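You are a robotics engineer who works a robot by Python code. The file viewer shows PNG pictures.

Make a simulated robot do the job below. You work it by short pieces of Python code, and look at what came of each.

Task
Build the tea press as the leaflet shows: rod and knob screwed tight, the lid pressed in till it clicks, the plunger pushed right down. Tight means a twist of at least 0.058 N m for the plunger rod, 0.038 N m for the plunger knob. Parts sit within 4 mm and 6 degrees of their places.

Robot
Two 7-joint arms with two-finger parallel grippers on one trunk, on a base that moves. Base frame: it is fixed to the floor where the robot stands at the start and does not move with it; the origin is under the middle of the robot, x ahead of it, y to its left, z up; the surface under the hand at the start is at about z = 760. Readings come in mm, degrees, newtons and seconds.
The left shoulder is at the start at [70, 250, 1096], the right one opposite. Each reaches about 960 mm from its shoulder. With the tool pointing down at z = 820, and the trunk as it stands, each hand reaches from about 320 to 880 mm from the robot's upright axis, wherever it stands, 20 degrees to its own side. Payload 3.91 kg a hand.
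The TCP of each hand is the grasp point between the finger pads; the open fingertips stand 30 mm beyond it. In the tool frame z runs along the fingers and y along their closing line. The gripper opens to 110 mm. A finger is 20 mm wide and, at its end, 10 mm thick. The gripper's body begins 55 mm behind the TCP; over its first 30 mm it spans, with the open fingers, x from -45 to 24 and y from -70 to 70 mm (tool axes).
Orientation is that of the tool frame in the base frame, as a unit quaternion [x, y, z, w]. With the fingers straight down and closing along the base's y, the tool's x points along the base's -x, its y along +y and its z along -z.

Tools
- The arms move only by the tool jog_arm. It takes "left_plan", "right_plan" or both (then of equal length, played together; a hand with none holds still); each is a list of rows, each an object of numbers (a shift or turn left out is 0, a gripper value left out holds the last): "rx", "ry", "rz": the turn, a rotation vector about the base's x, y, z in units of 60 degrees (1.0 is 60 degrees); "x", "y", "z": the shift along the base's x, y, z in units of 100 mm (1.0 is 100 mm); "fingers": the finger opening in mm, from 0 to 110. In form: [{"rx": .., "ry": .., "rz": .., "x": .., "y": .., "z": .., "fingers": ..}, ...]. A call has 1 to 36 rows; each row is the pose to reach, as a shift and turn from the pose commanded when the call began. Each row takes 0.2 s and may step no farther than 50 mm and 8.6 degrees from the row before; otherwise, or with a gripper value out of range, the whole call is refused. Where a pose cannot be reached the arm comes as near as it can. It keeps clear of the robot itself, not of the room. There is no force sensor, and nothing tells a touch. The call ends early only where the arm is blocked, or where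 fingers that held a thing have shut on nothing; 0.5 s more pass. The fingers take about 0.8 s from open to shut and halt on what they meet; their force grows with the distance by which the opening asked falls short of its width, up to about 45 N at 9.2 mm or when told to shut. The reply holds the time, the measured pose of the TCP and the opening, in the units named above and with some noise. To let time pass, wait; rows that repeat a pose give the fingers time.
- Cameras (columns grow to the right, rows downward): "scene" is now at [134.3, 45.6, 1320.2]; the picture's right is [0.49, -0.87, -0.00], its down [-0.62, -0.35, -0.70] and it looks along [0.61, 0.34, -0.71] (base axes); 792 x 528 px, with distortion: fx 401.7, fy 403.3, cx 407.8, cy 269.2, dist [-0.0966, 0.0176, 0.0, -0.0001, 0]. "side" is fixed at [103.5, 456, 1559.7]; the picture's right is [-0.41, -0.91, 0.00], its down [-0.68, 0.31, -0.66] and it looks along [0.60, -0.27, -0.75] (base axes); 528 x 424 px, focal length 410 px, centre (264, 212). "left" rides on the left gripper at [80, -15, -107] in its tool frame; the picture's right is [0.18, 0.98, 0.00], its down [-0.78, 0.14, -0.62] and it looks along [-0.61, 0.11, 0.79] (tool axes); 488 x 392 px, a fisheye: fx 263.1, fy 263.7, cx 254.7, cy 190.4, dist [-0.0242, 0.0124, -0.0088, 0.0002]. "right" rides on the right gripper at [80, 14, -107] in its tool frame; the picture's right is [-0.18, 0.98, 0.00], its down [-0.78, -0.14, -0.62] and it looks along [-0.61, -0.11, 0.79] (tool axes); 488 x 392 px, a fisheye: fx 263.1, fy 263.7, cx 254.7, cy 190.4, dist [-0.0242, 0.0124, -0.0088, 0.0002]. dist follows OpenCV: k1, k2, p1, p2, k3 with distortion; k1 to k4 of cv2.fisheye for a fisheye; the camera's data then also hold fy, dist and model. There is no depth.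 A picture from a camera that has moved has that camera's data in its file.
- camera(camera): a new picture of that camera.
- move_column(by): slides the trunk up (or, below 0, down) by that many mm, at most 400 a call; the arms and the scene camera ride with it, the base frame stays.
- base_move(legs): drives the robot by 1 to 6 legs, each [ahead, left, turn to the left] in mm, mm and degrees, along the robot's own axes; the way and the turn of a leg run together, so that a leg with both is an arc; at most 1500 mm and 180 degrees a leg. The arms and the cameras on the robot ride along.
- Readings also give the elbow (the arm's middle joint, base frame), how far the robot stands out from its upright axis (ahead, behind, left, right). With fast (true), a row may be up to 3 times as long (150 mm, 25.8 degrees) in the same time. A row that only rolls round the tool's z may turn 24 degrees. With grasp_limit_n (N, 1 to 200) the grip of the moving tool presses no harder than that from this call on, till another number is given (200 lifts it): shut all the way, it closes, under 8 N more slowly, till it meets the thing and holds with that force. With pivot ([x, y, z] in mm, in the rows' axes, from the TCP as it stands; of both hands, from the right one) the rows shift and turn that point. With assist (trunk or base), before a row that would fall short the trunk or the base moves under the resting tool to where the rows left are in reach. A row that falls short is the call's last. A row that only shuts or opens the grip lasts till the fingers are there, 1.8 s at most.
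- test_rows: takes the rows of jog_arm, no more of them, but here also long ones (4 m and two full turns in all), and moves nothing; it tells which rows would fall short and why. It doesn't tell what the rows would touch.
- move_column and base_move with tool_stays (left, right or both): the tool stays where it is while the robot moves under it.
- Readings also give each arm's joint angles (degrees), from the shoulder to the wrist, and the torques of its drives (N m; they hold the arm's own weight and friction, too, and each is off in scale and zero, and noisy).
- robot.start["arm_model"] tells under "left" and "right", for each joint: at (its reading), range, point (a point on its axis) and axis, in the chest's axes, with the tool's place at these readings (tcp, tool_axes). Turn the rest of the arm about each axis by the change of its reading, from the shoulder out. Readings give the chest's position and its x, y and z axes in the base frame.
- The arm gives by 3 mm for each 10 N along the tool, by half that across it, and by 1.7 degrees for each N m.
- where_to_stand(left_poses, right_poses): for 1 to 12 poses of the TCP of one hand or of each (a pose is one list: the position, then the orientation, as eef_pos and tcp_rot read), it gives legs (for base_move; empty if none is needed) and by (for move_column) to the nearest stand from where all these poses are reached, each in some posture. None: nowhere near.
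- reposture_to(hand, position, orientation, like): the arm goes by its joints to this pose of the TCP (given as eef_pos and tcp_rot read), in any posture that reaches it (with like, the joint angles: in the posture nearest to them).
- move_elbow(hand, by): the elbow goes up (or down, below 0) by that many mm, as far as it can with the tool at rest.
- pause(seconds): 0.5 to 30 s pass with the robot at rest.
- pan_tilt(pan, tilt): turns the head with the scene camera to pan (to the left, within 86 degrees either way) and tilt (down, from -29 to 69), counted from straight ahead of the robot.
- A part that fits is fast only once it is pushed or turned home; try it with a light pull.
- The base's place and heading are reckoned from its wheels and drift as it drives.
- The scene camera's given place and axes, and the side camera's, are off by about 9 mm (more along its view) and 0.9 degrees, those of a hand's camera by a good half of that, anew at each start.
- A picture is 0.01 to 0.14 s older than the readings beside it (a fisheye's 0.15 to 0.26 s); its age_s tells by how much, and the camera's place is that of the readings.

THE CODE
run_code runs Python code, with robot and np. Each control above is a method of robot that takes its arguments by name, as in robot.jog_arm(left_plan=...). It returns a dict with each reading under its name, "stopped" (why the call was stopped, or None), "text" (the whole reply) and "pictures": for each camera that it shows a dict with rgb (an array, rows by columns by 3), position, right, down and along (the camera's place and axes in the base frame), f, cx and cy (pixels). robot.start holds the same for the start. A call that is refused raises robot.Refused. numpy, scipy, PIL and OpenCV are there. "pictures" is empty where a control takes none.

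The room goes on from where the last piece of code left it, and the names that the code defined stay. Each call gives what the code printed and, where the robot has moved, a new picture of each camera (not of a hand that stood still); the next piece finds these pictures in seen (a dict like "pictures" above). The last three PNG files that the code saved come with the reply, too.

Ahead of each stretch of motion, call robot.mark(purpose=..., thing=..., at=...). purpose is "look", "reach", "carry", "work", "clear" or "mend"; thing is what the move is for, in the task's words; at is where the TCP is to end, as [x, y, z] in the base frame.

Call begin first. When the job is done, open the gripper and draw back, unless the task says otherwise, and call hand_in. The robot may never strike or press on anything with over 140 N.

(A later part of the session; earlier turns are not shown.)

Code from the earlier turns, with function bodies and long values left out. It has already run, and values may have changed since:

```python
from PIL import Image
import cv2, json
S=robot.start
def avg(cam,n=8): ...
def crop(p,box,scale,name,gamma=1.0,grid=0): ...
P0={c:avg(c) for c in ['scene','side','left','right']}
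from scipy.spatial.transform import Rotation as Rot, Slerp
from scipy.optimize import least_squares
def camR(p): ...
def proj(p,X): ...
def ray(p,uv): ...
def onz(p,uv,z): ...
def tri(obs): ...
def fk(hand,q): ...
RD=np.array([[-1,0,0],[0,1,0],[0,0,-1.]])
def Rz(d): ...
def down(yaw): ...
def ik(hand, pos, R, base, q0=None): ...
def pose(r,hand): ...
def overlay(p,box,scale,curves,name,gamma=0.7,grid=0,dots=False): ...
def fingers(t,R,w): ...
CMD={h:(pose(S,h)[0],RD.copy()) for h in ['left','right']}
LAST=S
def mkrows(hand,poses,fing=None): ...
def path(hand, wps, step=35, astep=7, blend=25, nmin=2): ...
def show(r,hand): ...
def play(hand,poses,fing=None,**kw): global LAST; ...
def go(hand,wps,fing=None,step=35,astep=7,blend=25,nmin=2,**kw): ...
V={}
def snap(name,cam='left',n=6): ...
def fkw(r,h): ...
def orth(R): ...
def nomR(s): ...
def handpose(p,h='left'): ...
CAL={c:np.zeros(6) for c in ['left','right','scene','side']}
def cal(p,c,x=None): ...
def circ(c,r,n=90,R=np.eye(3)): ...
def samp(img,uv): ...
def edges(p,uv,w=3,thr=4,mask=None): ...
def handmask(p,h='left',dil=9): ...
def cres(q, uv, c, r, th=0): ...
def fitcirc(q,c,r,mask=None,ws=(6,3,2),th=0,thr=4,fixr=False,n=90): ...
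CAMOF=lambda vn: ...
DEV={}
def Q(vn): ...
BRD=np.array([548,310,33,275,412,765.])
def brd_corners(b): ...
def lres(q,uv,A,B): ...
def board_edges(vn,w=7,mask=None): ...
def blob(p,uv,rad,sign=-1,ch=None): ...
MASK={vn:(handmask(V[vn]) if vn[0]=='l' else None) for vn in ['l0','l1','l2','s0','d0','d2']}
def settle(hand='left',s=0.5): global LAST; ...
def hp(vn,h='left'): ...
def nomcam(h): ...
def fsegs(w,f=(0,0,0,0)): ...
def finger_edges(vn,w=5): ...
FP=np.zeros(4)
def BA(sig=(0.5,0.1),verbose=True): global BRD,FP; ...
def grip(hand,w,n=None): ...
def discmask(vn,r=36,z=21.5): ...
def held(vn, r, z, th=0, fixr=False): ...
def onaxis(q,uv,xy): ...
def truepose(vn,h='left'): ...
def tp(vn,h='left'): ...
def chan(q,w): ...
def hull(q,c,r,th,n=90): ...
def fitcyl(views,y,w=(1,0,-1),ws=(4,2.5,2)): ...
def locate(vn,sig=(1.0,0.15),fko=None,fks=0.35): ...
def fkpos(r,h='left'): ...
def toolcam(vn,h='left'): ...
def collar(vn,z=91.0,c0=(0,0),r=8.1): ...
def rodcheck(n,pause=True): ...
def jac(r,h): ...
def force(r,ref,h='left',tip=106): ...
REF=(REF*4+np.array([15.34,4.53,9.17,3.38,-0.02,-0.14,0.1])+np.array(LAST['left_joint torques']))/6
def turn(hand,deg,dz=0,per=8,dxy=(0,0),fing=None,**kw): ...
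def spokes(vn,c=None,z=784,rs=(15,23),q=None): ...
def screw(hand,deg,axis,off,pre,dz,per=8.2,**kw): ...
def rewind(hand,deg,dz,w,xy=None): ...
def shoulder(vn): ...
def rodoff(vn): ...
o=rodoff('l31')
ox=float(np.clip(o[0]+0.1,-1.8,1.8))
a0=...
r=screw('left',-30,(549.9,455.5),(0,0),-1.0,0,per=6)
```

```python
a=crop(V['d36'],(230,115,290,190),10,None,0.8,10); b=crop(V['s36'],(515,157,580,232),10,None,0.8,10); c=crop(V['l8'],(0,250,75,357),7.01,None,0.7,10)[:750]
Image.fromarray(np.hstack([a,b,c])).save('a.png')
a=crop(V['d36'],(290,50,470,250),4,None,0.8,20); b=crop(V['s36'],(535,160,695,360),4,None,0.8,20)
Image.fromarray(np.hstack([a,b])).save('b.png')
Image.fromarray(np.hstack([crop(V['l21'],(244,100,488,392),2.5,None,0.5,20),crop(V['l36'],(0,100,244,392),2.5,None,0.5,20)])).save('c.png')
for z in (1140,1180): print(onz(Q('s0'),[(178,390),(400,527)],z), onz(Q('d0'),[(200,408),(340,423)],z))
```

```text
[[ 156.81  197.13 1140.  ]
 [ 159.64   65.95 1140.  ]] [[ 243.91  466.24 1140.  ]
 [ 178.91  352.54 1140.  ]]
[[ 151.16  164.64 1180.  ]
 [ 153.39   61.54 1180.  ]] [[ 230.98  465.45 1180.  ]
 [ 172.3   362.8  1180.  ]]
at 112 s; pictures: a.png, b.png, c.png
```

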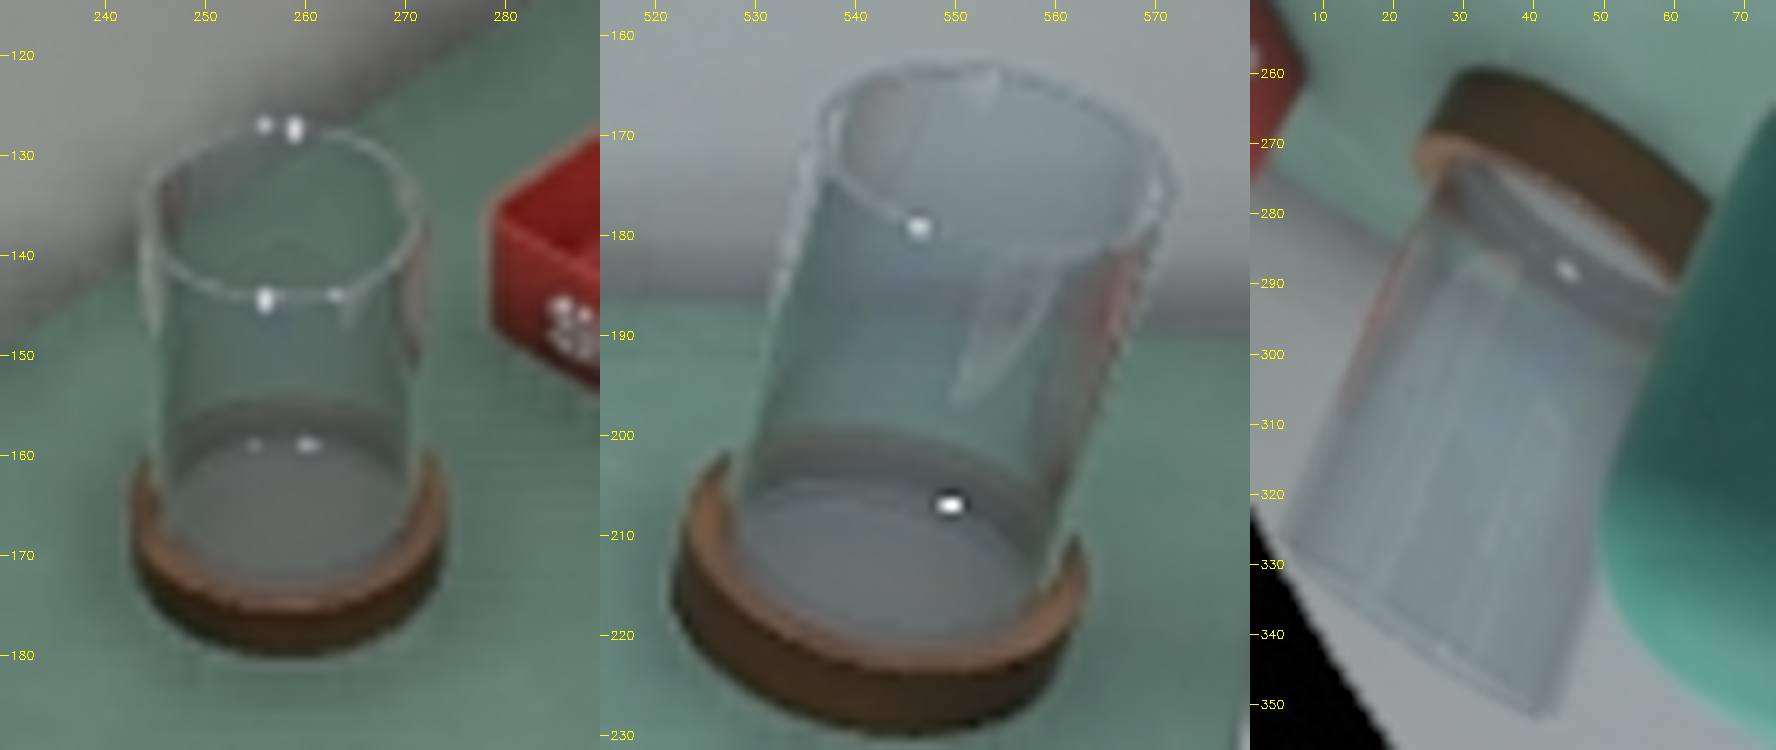

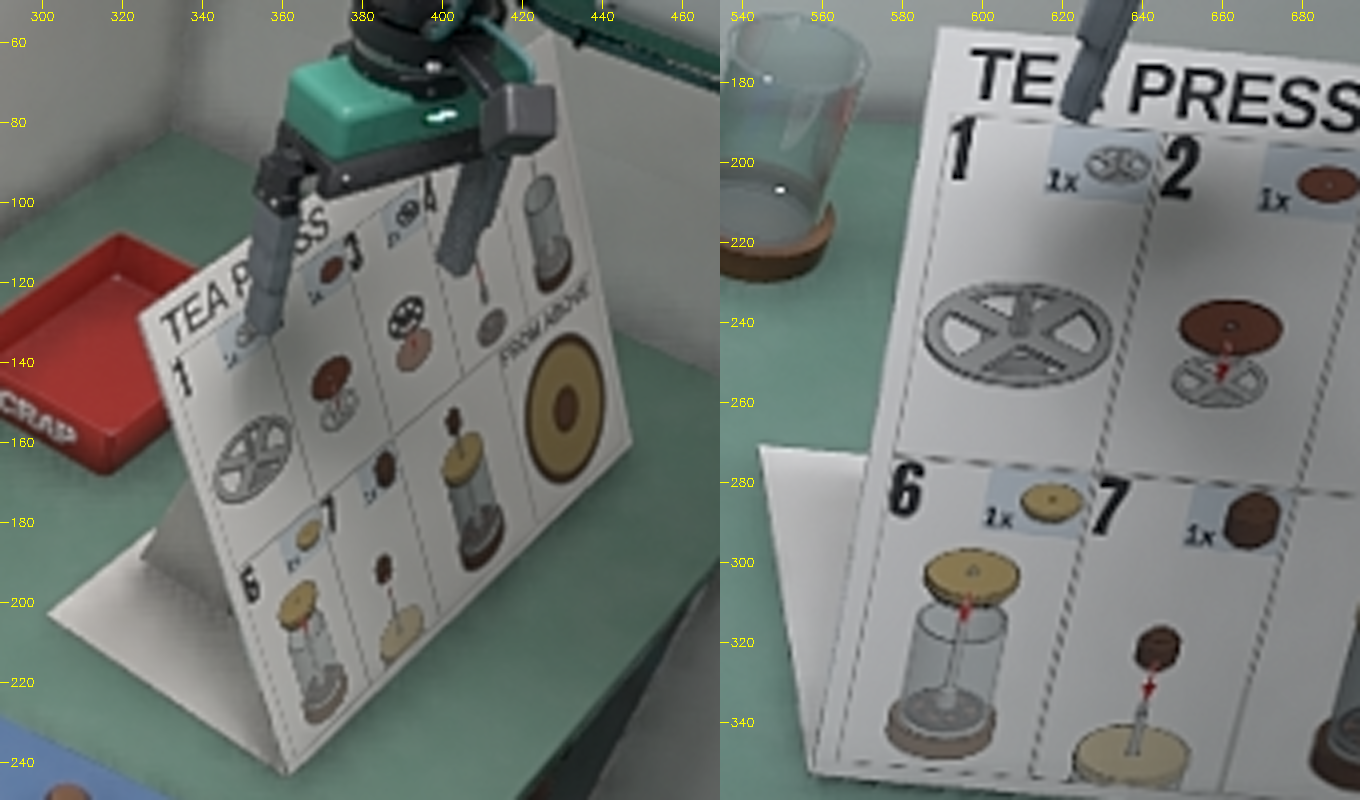

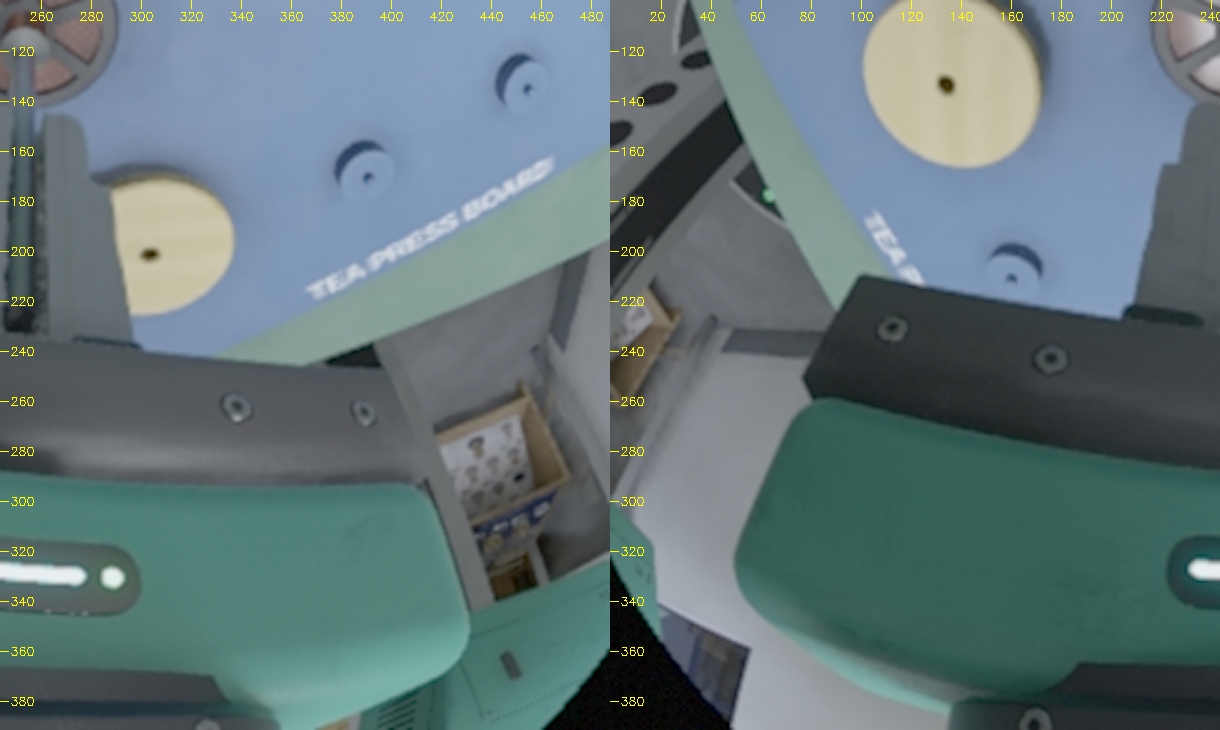

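```python
print('leaflet TL',tri([(Q('d36'),np.array((324.2,128.3))),(Q('s36'),np.array((589.3,166.5)))]))
print('leaflet BL',tri([(Q('d36'),np.array((361.2,243.5))),(Q('s36'),np.array((557,353)))]))
print('leaflet back',tri([(Q('d36'),np.array((301.5,202.7))),(Q('s36'),np.array((544.3,271.2)))]))
print('rim',tri([(Q('d36'),np.array((257.7,135.6))),(Q('s36'),np.array((554.2,172.6))),(Q('l8'),np.array((22,340.5)))]))
yr,er_=fitcyl(['d36','s36','l8'],[895,128,782,46,20],ws=(5,3,2))
print('knob top',tri([(Q('l14'),np.array((421.3,60))),(Q('l1'),np.array((92.8,116.3))),(Q('l2'),np.array((32,128.5))),(Q('s0'),np.array((485.4,302)))]))
yk,_=fitcyl(['l14','l8','l9','l1','l2','s0','d0'],[590,143,787,13,17])
def horiz(a): return Rz(a-90)@Rot.from_euler('x',90,degrees=True).as_matrix()@RD
M=np.array([490,215,875.])
for a in (50,60,70):
    d=horiz(a)[:,2]
    ps=path('right',[((540,-10,1040),Slerp([0,1],Rot.from_matrix([RD,horiz(a)]))(0.25).as_matrix()),(M-d*110,horiz(a))],step=32,blend=40)
    q=LAST['right_joint angles']
    for t,R in ps: q,e,el=ik('right',t,R,(0,0,0,1096),q)
    print(a,len(ps),robot.test_rows(right_plan=mkrows('right',ps))['text'],q.round(),e,el.round(),(ps[-1][0]-190*d).round())
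```

```text
leaflet TL (array([ 704.84,   56.09, 1020.63]), [array([-0. ,  0.1]), array([ 0.1, -0.2])])
leaflet BL (array([563.93,   1.99, 759.92]), [array([0. , 0.1]), array([ 0.1, -0.1])])
leaflet back (array([740.86,  72.1 , 760.67]), [array([-0. ,  0.3]), array([ 0.3, -0.3])])
rim (array([905.5 , 123.09, 880.62]), [array([0.4, 0.1]), array([ 0.1, -0.5]), array([ 0.5, -0.2])])
[906.7  123.56 780.49  43.56  19.93] 0.27 {'d36': 90, 's36': 88, 'l8': 57}
knob top (array([584.3 , 143.18, 790.47]), [array([-1. ,  0.2]), array([-1.6,  0.3]), array([ 0.6, -0.8]), array([-0.5, -0. ])])
[583.99 142.23 787.42  12.59  10.68] 0.31 {'l14': 90, 'l8': 90, 'l9': 90, 'l1': 90, 'l2': 89, 's0': 90, 'd0': 90}
50 20 every row is in reach [  -8.   -4.  -41.  124. -163.   34. -113.] 0.00019686258004414123 [  33. -207.  700.] [297. -15. 875.]
60 19 every row is in reach [  15.   16.  -54.  123. -164.   27.  -83.] 0.0002570828338096459 [ 183. -344.  723.] [340. -45. 875.]
70 19 every row is in reach [  28.   24.  -61.  119. -143.   18.  -89.] 0.000129215097633666 [ 256. -398.  773.] [387. -67. 875.]
at 112 s; pictures: scene, side
```

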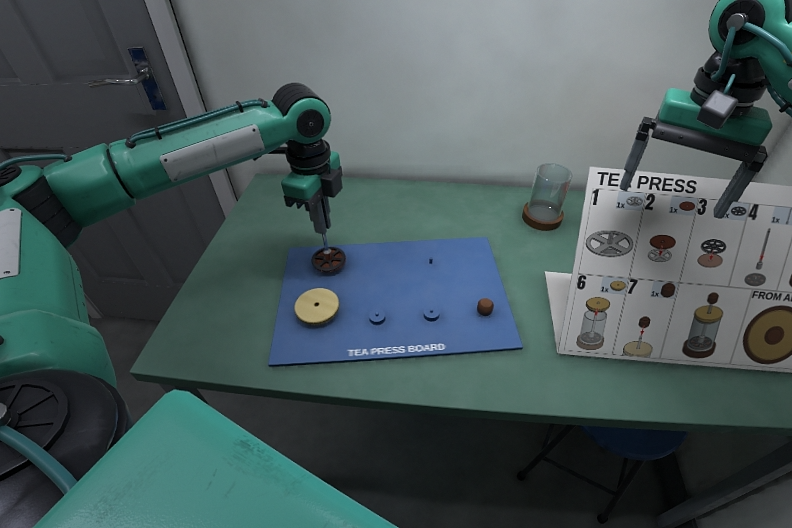

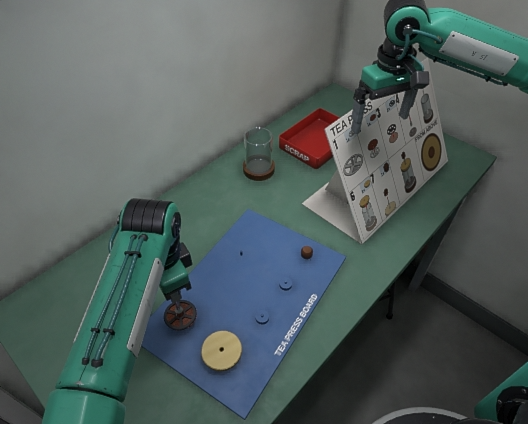

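```python
def play2(pl,pr,fl=None,fr=None,**kw):
    global LAST
    r=robot.jog_arm(left_plan=mkrows('left',pl,fl),right_plan=mkrows('right',pr,fr),**kw); LAST=r
    CMD['left']=(np.array(pl[-1][0],float),pl[-1][1]); CMD['right']=(np.array(pr[-1][0],float),pr[-1][1]); show(r,'left'); show(r,'right')
    if r['stopped']: print(r['text'])
    return r
def maxstep(h,ps):
    W=[CMD[h]]+ps; return max(np.linalg.norm(b[0]-a[0]) for a,b in zip(W,W[1:])),max(np.degrees(Rot.from_matrix(b[1]@a[1].T).magnitude()) for a,b in zip(W,W[1:]))
M=np.array([540,235,885.]); HA=52; d=horiz(HA)[:,2]
t0,R0=CMD['left']
pl=path('left',[(t0+[-0.5,-0.5,50],R0),((548,350,975),down(5)),(M+[1,2,107.5],down(92))],step=25,astep=8,blend=15,nmin=32)
pr=path('right',[((560,0,1050),Slerp([0,1],Rot.from_matrix([RD,horiz(HA)]))(0.2).as_matrix()),(M-d*130+[0,0,12],horiz(HA)),(M-d*85,horiz(HA))],step=32,blend=30,nmin=len(pl))
print(len(pl),len(pr),maxstep('left',pl),maxstep('right',pr))
tx=robot.test_rows(left_plan=mkrows('left',pl),right_plan=mkrows('right',pr,36))['text']; print(tx)
if tx.startswith('every row'):
    robot.mark(purpose='carry',thing='plunger (rod with plates), to hold it for tightening',at=[541,237,993])
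    r=play2(pl,pr,None,36)
    settle('right'); snap('l37'); snap('r37','right'); snap('s37','scene'); snap('d37','side')
    crop(V['r37'],(100,0,420,260),4,'a.png',0.7,20)
```

```text
32 32 (np.float64(12.7555034759477), np.float64(7.5639510984673395)) (np.float64(16.122889675641563), np.float64(4.518989870269124))
every row is in reach
left t 118.7 stop None pos [539.5 235.6 993.6] err [-1.5 -1.4  1.1] rerr [-0.01  0.32 -0.06] w 6.0
   q [89.4, 49.2, -75.3, 109.9, 94.7, -103.6, 153.2] tq [21.06, -0.52, 9.28, 2.23, -0.12, -0.15, 0.05] elbow [347.9, 539.1, 1095.1] chest [3.7, 1.3, 1096.6]
right t 118.7 stop None pos [487.4 166.8 885.8] err [-0.27 -1.22  0.8 ] rerr [0.03 0.08 0.28] w 36.0
   q [5.9, -5.9, -41.1, 114.7, -160.7, 34.5, -106.6] tq [10.56, -10.34, 2.14, 8.35, 0.09, -0.86, -0.12] elbow [124.9, -196.8, 701.1] chest [3.7, 1.3, 1096.6]
right t 119.2 stop None pos [487.6 167.6 886.5] err [-0.07 -0.42  1.5 ] rerr [0.03 0.08 0.28] w 36.0
   q [6.0, -6.0, -41.2, 114.6, -160.7, 34.5, -106.5] tq [11.21, -10.17, 2.35, 8.8, 0.18, -0.89, -0.11] elbow [125.2, -193.2, 703.0] chest [3.7, 1.3, 1096.6]
at 119 s; pictures: scene, right, left, side, a.png
```

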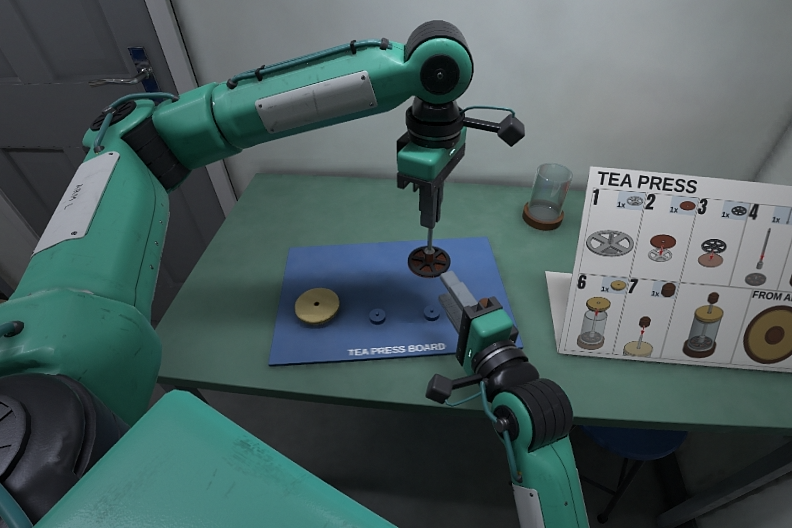

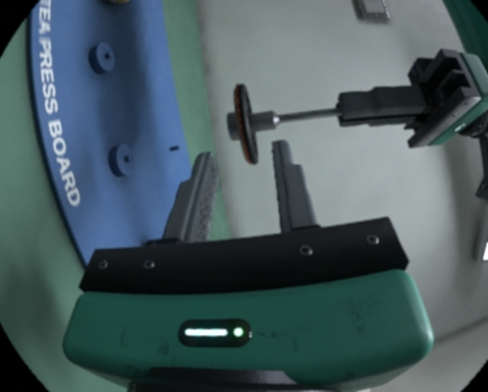

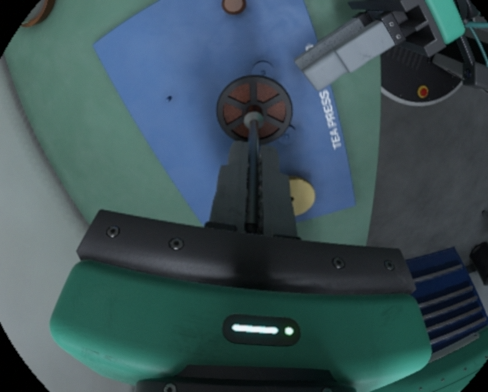

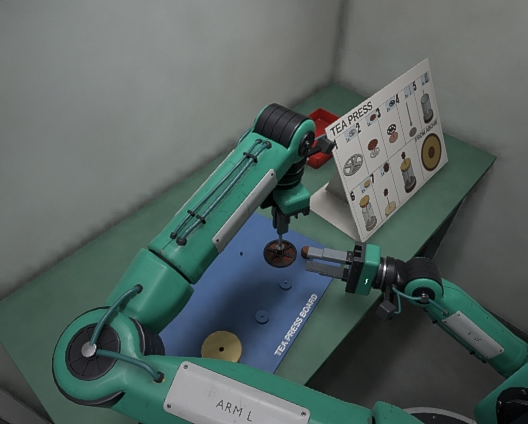

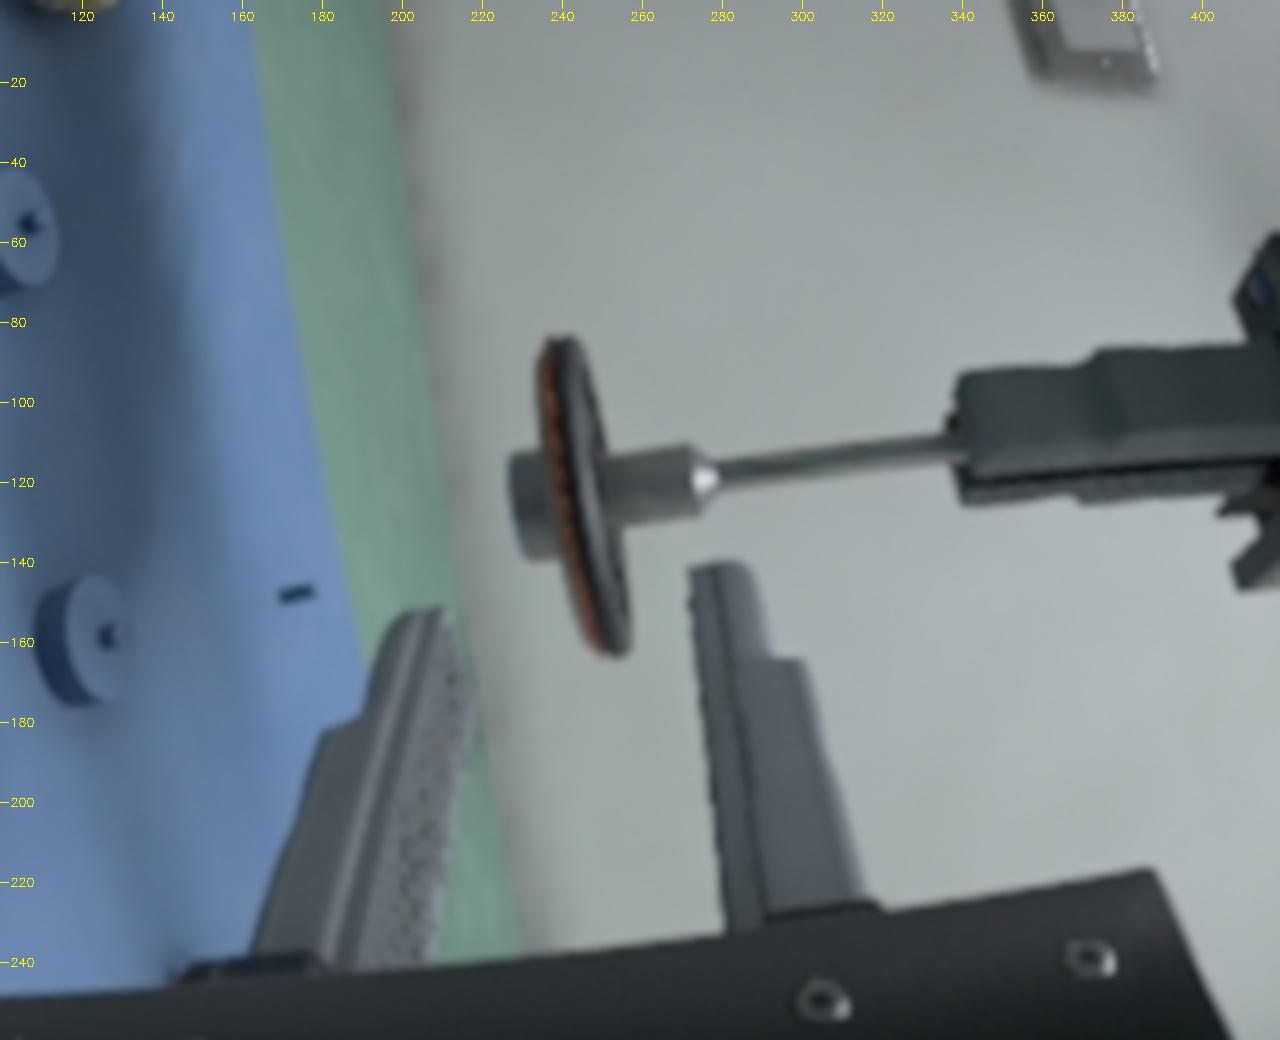

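```python
V['r0']=P0['right']; V['r0']['reading']=S; V['r0']['cmd']=V['l0']['cmd']
def fitright(views,pts,first=False):
    C=brd_corners(BRD)
    def f(x):
        R=[]; n=cal(nomcam('right'),None,x[:6])
        for i,v in enumerate(views):
            q=cal(cal(V[v],None,x[:6]),None,x[6+6*i:12+6*i])
            R+=[(proj(q,X)[0]-uv)/.5 for vv,X,uv in pts if vv==v]
            if not first:
                R+=[lres(q,e,C[j],C[(j+1)%4])/(1.6 if j==0 else .9) for j,e in enumerate(EBR[v]) if len(e)]
                if v in EFR: R+=[lres(n,e,A,B)/1.0 for e,(A,B) in zip(EFR[v],fsegs(V[v]['reading']['right_gripper_width'],FP)) if len(e)]
        if first: R+=[(proj(n,X)[0]-uv)/.7 for X,uv in [((9.6,55.3,30),(331.3,133.5)),((-9.6,55.3,30),(332,162)),((9.6,18.3,30),(271.5,141.3)),((9.6,-18.3,30),(210.5,151))]]
        rr=np.concatenate(R)
        if not first: rr=np.sign(rr)*np.sqrt(np.log1p(rr**2))
        return np.r_[rr,x[:6]/np.repeat([4,.5],3),x[6:]/np.tile(np.repeat([.7,.12],3),len(views))]
    s=least_squares(f,np.concatenate([CAL['right']]+[DEV.get(v,np.zeros(6)) for v in views])); CAL['right']=s.x[:6]
    for i,v in enumerate(views): DEV[v]=s.x[6+6*i:12+6*i]
    print(s.x.reshape(-1,6),s.cost,np.sqrt(np.diag(np.linalg.inv(s.jac.T@s.jac)))[:6])
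RP=[('r0',(704.84,56.09,1020.6),(401.3,176.8)),('r0',brd_corners(BRD)[2],(404.5,117))]
EBR={};EFR={}
fitright(['r0','r37'],RP,True)
for it in range(2):
    for v in ['r0','r37']:
        MASK[v]=handmask(V[v],'right'); EBR[v]=board_edges(v,5,MASK[v]); EFR[v]=finger_edges(v,3)
    fitright(['r0','r37'],RP)
MASK['l37']=handmask(V['l37']); MASK['l37'][0:100,290:]=1; cv2.circle(MASK['l37'],(254,111),42,1,-1)
tl,Rl=locate('l37',fks=1.5); tr,Rr=tp('r37','right')
def plunger(t,R,z0=105.3,o=(0,0)):
    return [circ([o[0],o[1],z0+dz],r)@R.T+t for dz,r in[(-16.9,8.05),(0,33.3),(5.2,33.5),(7,31),(18.3,12)]]
overlay(Q('r37'),(200,70,350,180),9,plunger(tl,Rl),'a.png',0.7,10)
print(Rr.T@(tl+Rl@[0,0,108.8]-tr))
```

```text
[[ 4.86 -2.05 -2.15 -0.05  0.79 -0.1 ]
 [-0.52  0.06  0.37 -0.02 -0.03  0.04]
 [ 0.    0.    0.    0.    0.    0.  ]] 6.890129553105542 [0.66 0.71 0.95 0.27 0.23 0.25]
[[ 6.74 -1.17 -5.28 -0.03  0.12 -0.2 ]
 [ 0.71 -0.17 -0.55  0.08  0.22  0.03]
 [-0.3  -0.15  0.61 -0.03 -0.14 -0.06]] 33.21154624968049 [0.39 0.45 0.34 0.16 0.13 0.09]
[[ 6.77 -1.03 -5.7  -0.04  0.11 -0.21]
 [ 0.69 -0.27 -0.52  0.07  0.22  0.03]
 [-0.29 -0.06  0.33 -0.04 -0.11 -0.03]] 33.72676367666436 [0.39 0.45 0.33 0.15 0.13 0.09]
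  located [24, 19, 41, 17] [ 0.19  0.09  0.38 -0.03 -0.02  0.04] 1.7
l37 true [539.94 235.91 994.35] -cmd [-1.06 -1.09  1.85] [-0.13  0.26 -0.17] -read [0.34 0.11 0.85] -cam [-0.2   0.32 -0.21] -fk [ 4.33  0.86 -3.29]
r37 true [486.11 166.83 886.67] -cmd [-1.56 -1.19  1.67] [-0.01  0.14  0.26] -read [-1.49 -0.77  0.17] -cam [ 0.24  0.1  -0.57] -fk [ 3.04 -0.15 -3.66]
[-0.05 -0.97 87.07]
at 119 s; pictures: a.png
```

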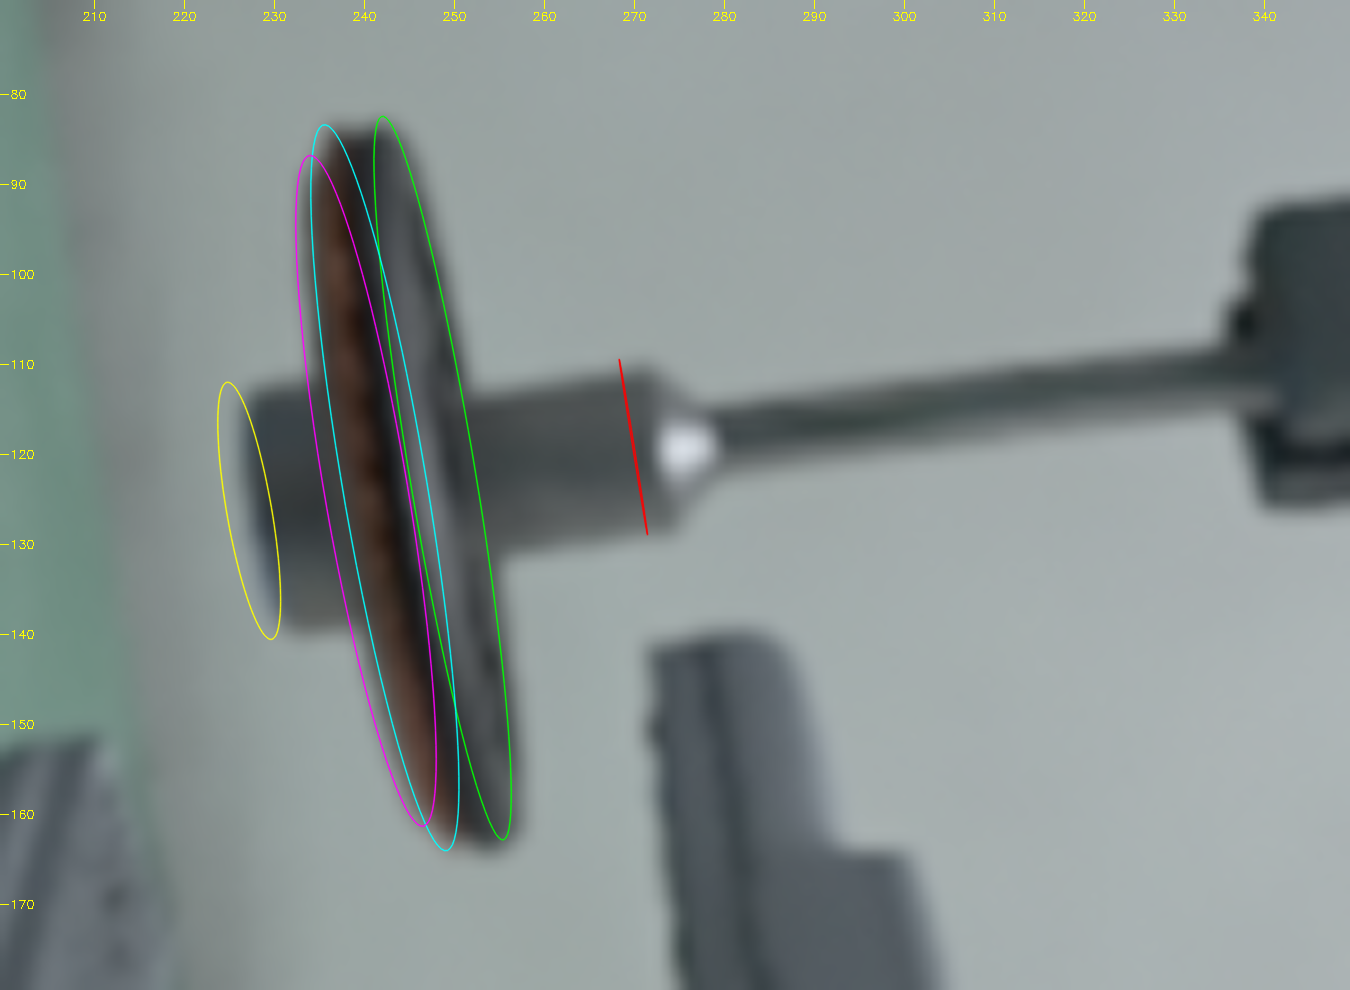

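```python
t0,R0=CMD['right']; tg=t0+d*40.3+[0,0,-0.4]
robot.mark(purpose='reach',thing='plunger plates (hold against turning)',at=[float(x) for x in tg])
r=go('right',[(tg,R0)],24,step=13)
REFL=np.array(r['left_joint torques']); settle('right'); REFL=(REFL+LAST['left_joint torques'])/2; REFR=np.array(LAST['right_joint torques'])
snap('l38'); snap('r38','right'); snap('s38','scene')
n=cal(nomcam('right'),'right'); n['rgb']=V['r38']['rgb']
Rp=np.array([[1,0,0],[0,0,-1],[0,1,0.]])
a=overlay(n,(190,90,320,230),6,plunger(np.array([0,108.8,46.5]),Rp),None,0.7,10)
b=crop(V['l38'],(200,40,340,180),6,None,0.7,10)
Image.fromarray(np.hstack([a,b])).save('a.png')
```

```text
right t 121.3 stop None pos [511.3 197.  885.9] err [-1.18 -2.78  1.3 ] rerr [ 0.03  0.33 -0.13] w 24.3
   q [10.6, -8.0, -42.9, 108.3, -164.3, 32.1, -101.9] tq [12.04, -11.3, 2.68, 8.92, 0.05, -0.84, -0.11] elbow [154.6, -179.2, 709.6] chest [3.9, 1.4, 1097.1]
right t 121.8 stop None pos [511.3 197.  885.9] err [-1.18 -2.78  1.3 ] rerr [ 0.03  0.33 -0.13] w 24.3
   q [10.6, -8.0, -42.9, 108.3, -164.3, 32.1, -101.9] tq [12.86, -11.54, 2.62, 8.73, 0.11, -0.92, -0.13] elbow [154.6, -179.2, 709.6] chest [3.9, 1.4, 1097.1]
at 122 s; pictures: scene, right, side, a.png
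```

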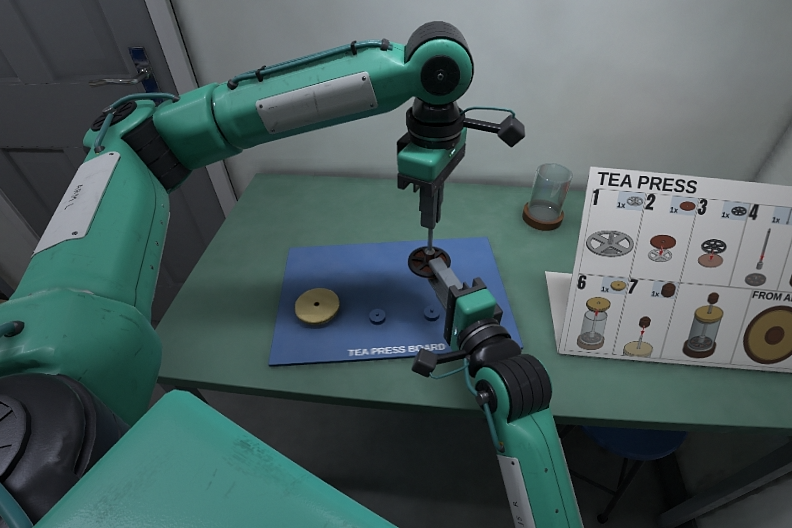

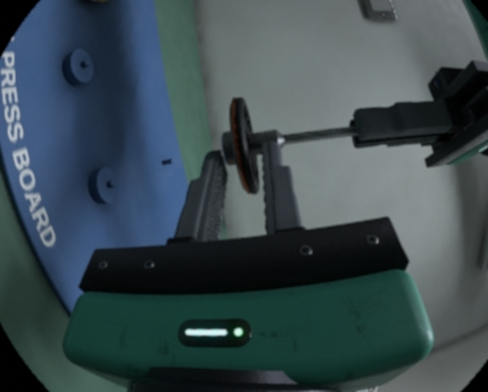

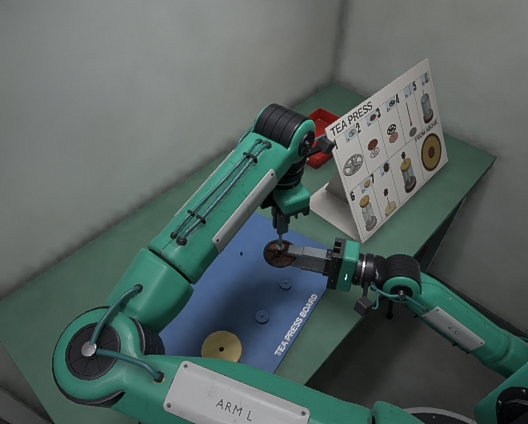

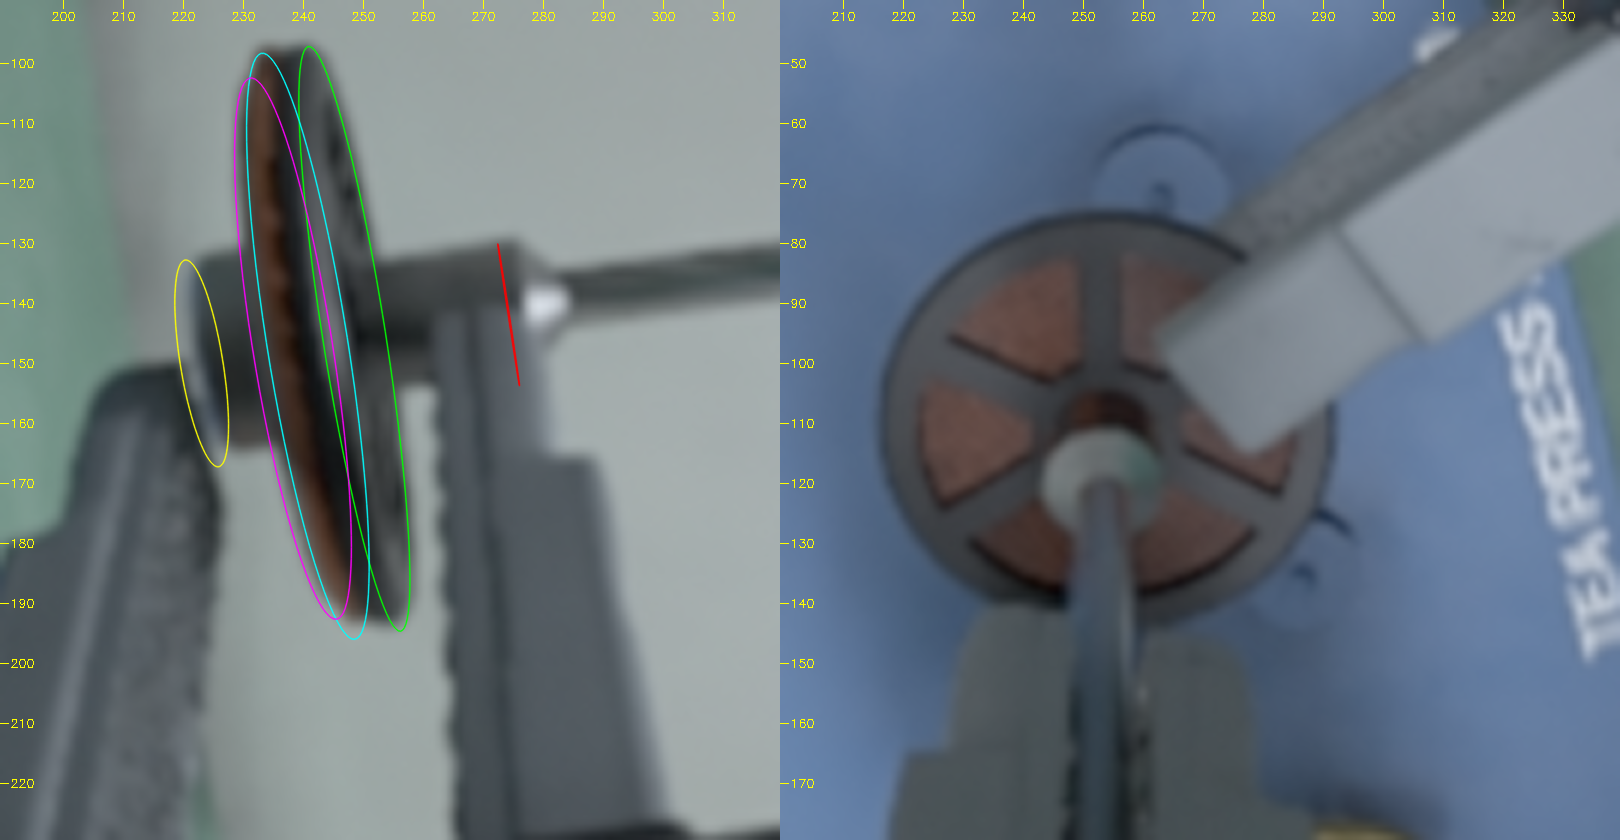

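```python
r=grip('right',0,30); print(force(r,REFL))
snap('l39'); snap('r39','right'); snap('s39','scene')
if 4<r['right_gripper_width']<9:
    robot.mark(purpose='work',thing='plunger rod',at=[541,237,993])
    t0,R0=CMD['left']
    r=play('left',[(t0,Rz(-10*k)@R0) for k in range(1,12)],0,grasp_limit_n=36); print(force(r,REFL)); show(r,'right')
    snap('l40'); snap('r40','right'); snap('s40','scene')
    Image.fromarray(np.hstack([crop(V[v],(190,90,320,230),6,None,0.7,10) for v in ['r39','r40']])).save('a.png')
    Image.fromarray(np.hstack([crop(V[v],(400,230,465,290),12,None,0.7,10) for v in ['s39','s40']])).save('b.png')
    print(shoulder('l39'),shoulder('l40'))
```

```text
right t 127.0 stop None pos [511.6 197.2 886.2] err [-0.88 -2.58  1.6 ] rerr [ 0.03  0.33 -0.33] w 8.0
   q [10.6, -8.1, -42.9, 108.2, -164.4, 32.2, -101.9] tq [11.99, -11.21, 2.18, 8.51, 0.17, -0.78, -0.18] elbow [156.5, -182.4, 709.3] chest [3.9, 1.4, 1097.1]
[-0.87 -0.11 -0.63]
left t 131.4 stop None pos [540.8 234.4 994.1] err [-0.2 -2.6  1.6] rerr [-0.34  0.05 -0.19] w 6.3
   q [89.9, 49.3, -76.3, 109.9, 94.7, -102.6, 43.0] tq [21.83, -0.12, 9.26, 1.31, -0.08, -0.95, -0.02] elbow [349.4, 539.4, 1102.3] chest [4.4, 1.3, 1097.4]
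[ 1.07 -2.21 -2.42]
right t 131.4 stop None pos [511.1 198.5 886.6] err [-1.38 -1.28  2.  ] rerr [-0.16 -0.2  -0.2 ] w 8.0
   q [10.8, -7.8, -43.1, 108.1, -164.4, 31.9, -102.0] tq [11.02, -10.0, 4.05, 7.72, -0.05, -0.53, 0.08] elbow [158.7, -181.9, 712.8] chest [4.4, 1.3, 1097.4]
[111.25 222.55] [110.35 217.9 ]
at 133 s; pictures: scene, right, left, side, a.png, b.png
```

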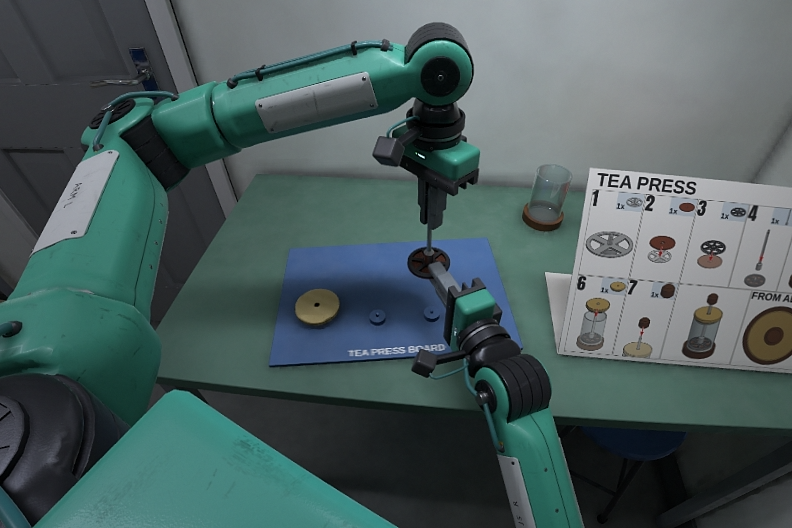

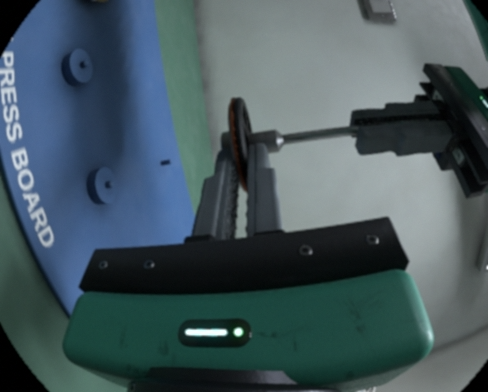

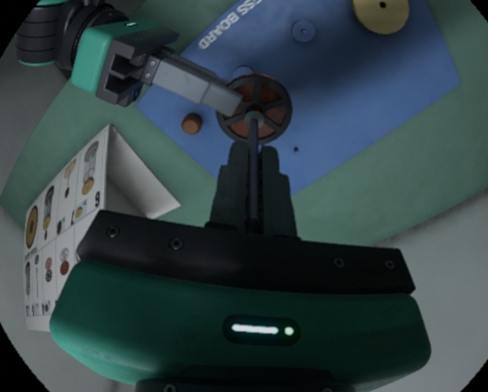

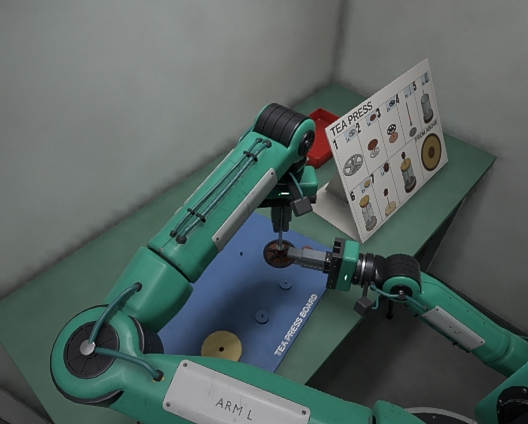

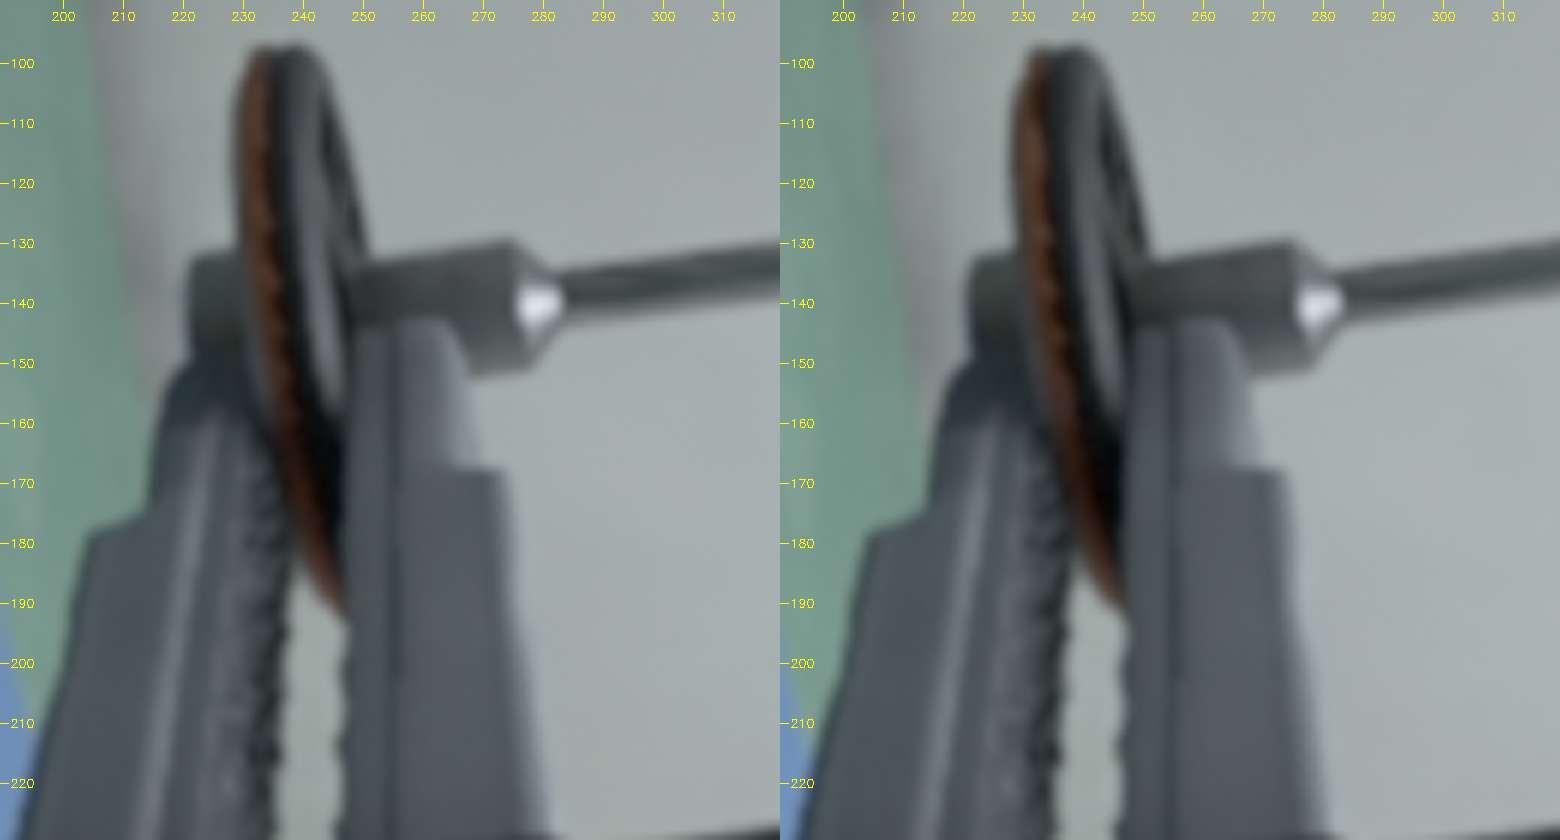

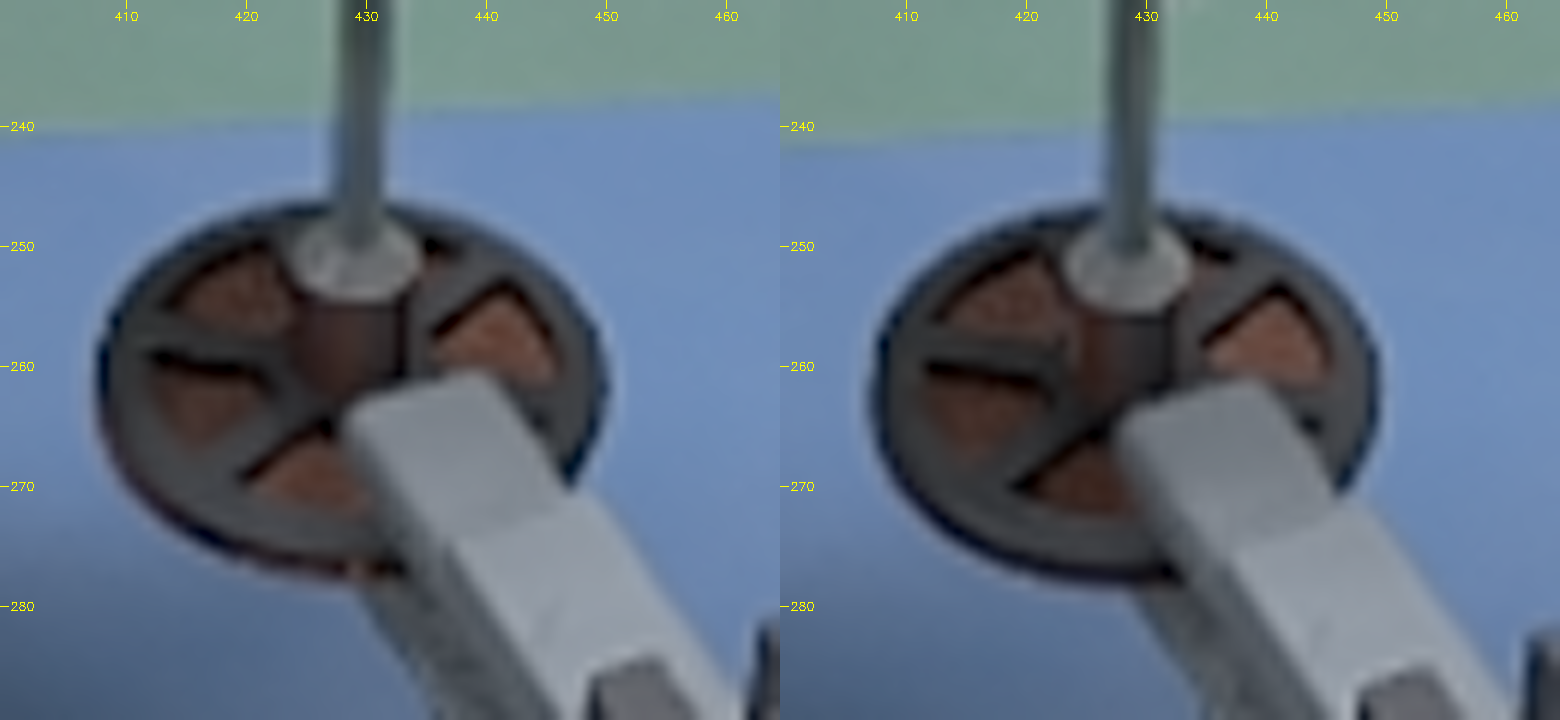

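```python
tq=[]
for i in range(3): settle('left'); tq.append(LAST['left_joint torques'][6])
print(tq); snap('l41'); print(shoulder('l41'),rodoff('l39'),rodoff('l41'))
Image.fromarray(np.hstack([crop(V[v],(205,65,305,240),6,None,0.6,10) for v in ['l39','l41']])).save('b.png')
```

```text
left t 135.7 stop None pos [541.  234.6 994.2] err [ 0.  -2.4  1.7] rerr [-0.34  0.05 -0.19] w 6.3
   q [89.9, 49.3, -76.3, 109.9, 94.7, -102.6, 43.0] tq [22.08, 0.87, 10.06, 1.74, -0.15, -0.75, 0.07] elbow [349.4, 539.4, 1102.3] chest [4.6, 1.3, 1097.4]
left t 136.3 stop None pos [541.  234.6 994.2] err [ 0.  -2.4  1.7] rerr [-0.34  0.05 -0.19] w 6.3
   q [89.9, 49.3, -76.3, 109.9, 94.7, -102.6, 43.0] tq [21.66, 0.54, 9.55, 2.14, -0.2, -0.76, 0.17] elbow [349.4, 539.4, 1102.3] chest [4.6, 1.3, 1097.4]
left t 136.9 stop None pos [541.  234.6 994.2] err [ 0.  -2.4  1.7] rerr [-0.34  0.05 -0.19] w 6.3
   q [89.9, 49.3, -76.3, 109.9, 94.7, -102.6, 43.0] tq [21.83, 0.65, 9.74, 2.14, -0.19, -0.72, 0.05] elbow [349.4, 539.4, 1102.3] chest [4.6, 1.3, 1097.4]
[0.07, 0.17, 0.05]
[110.35 217.75] [ 0.1  -1.53] [-0.49  2.08]
at 138 s; pictures: scene, side, b.png
```

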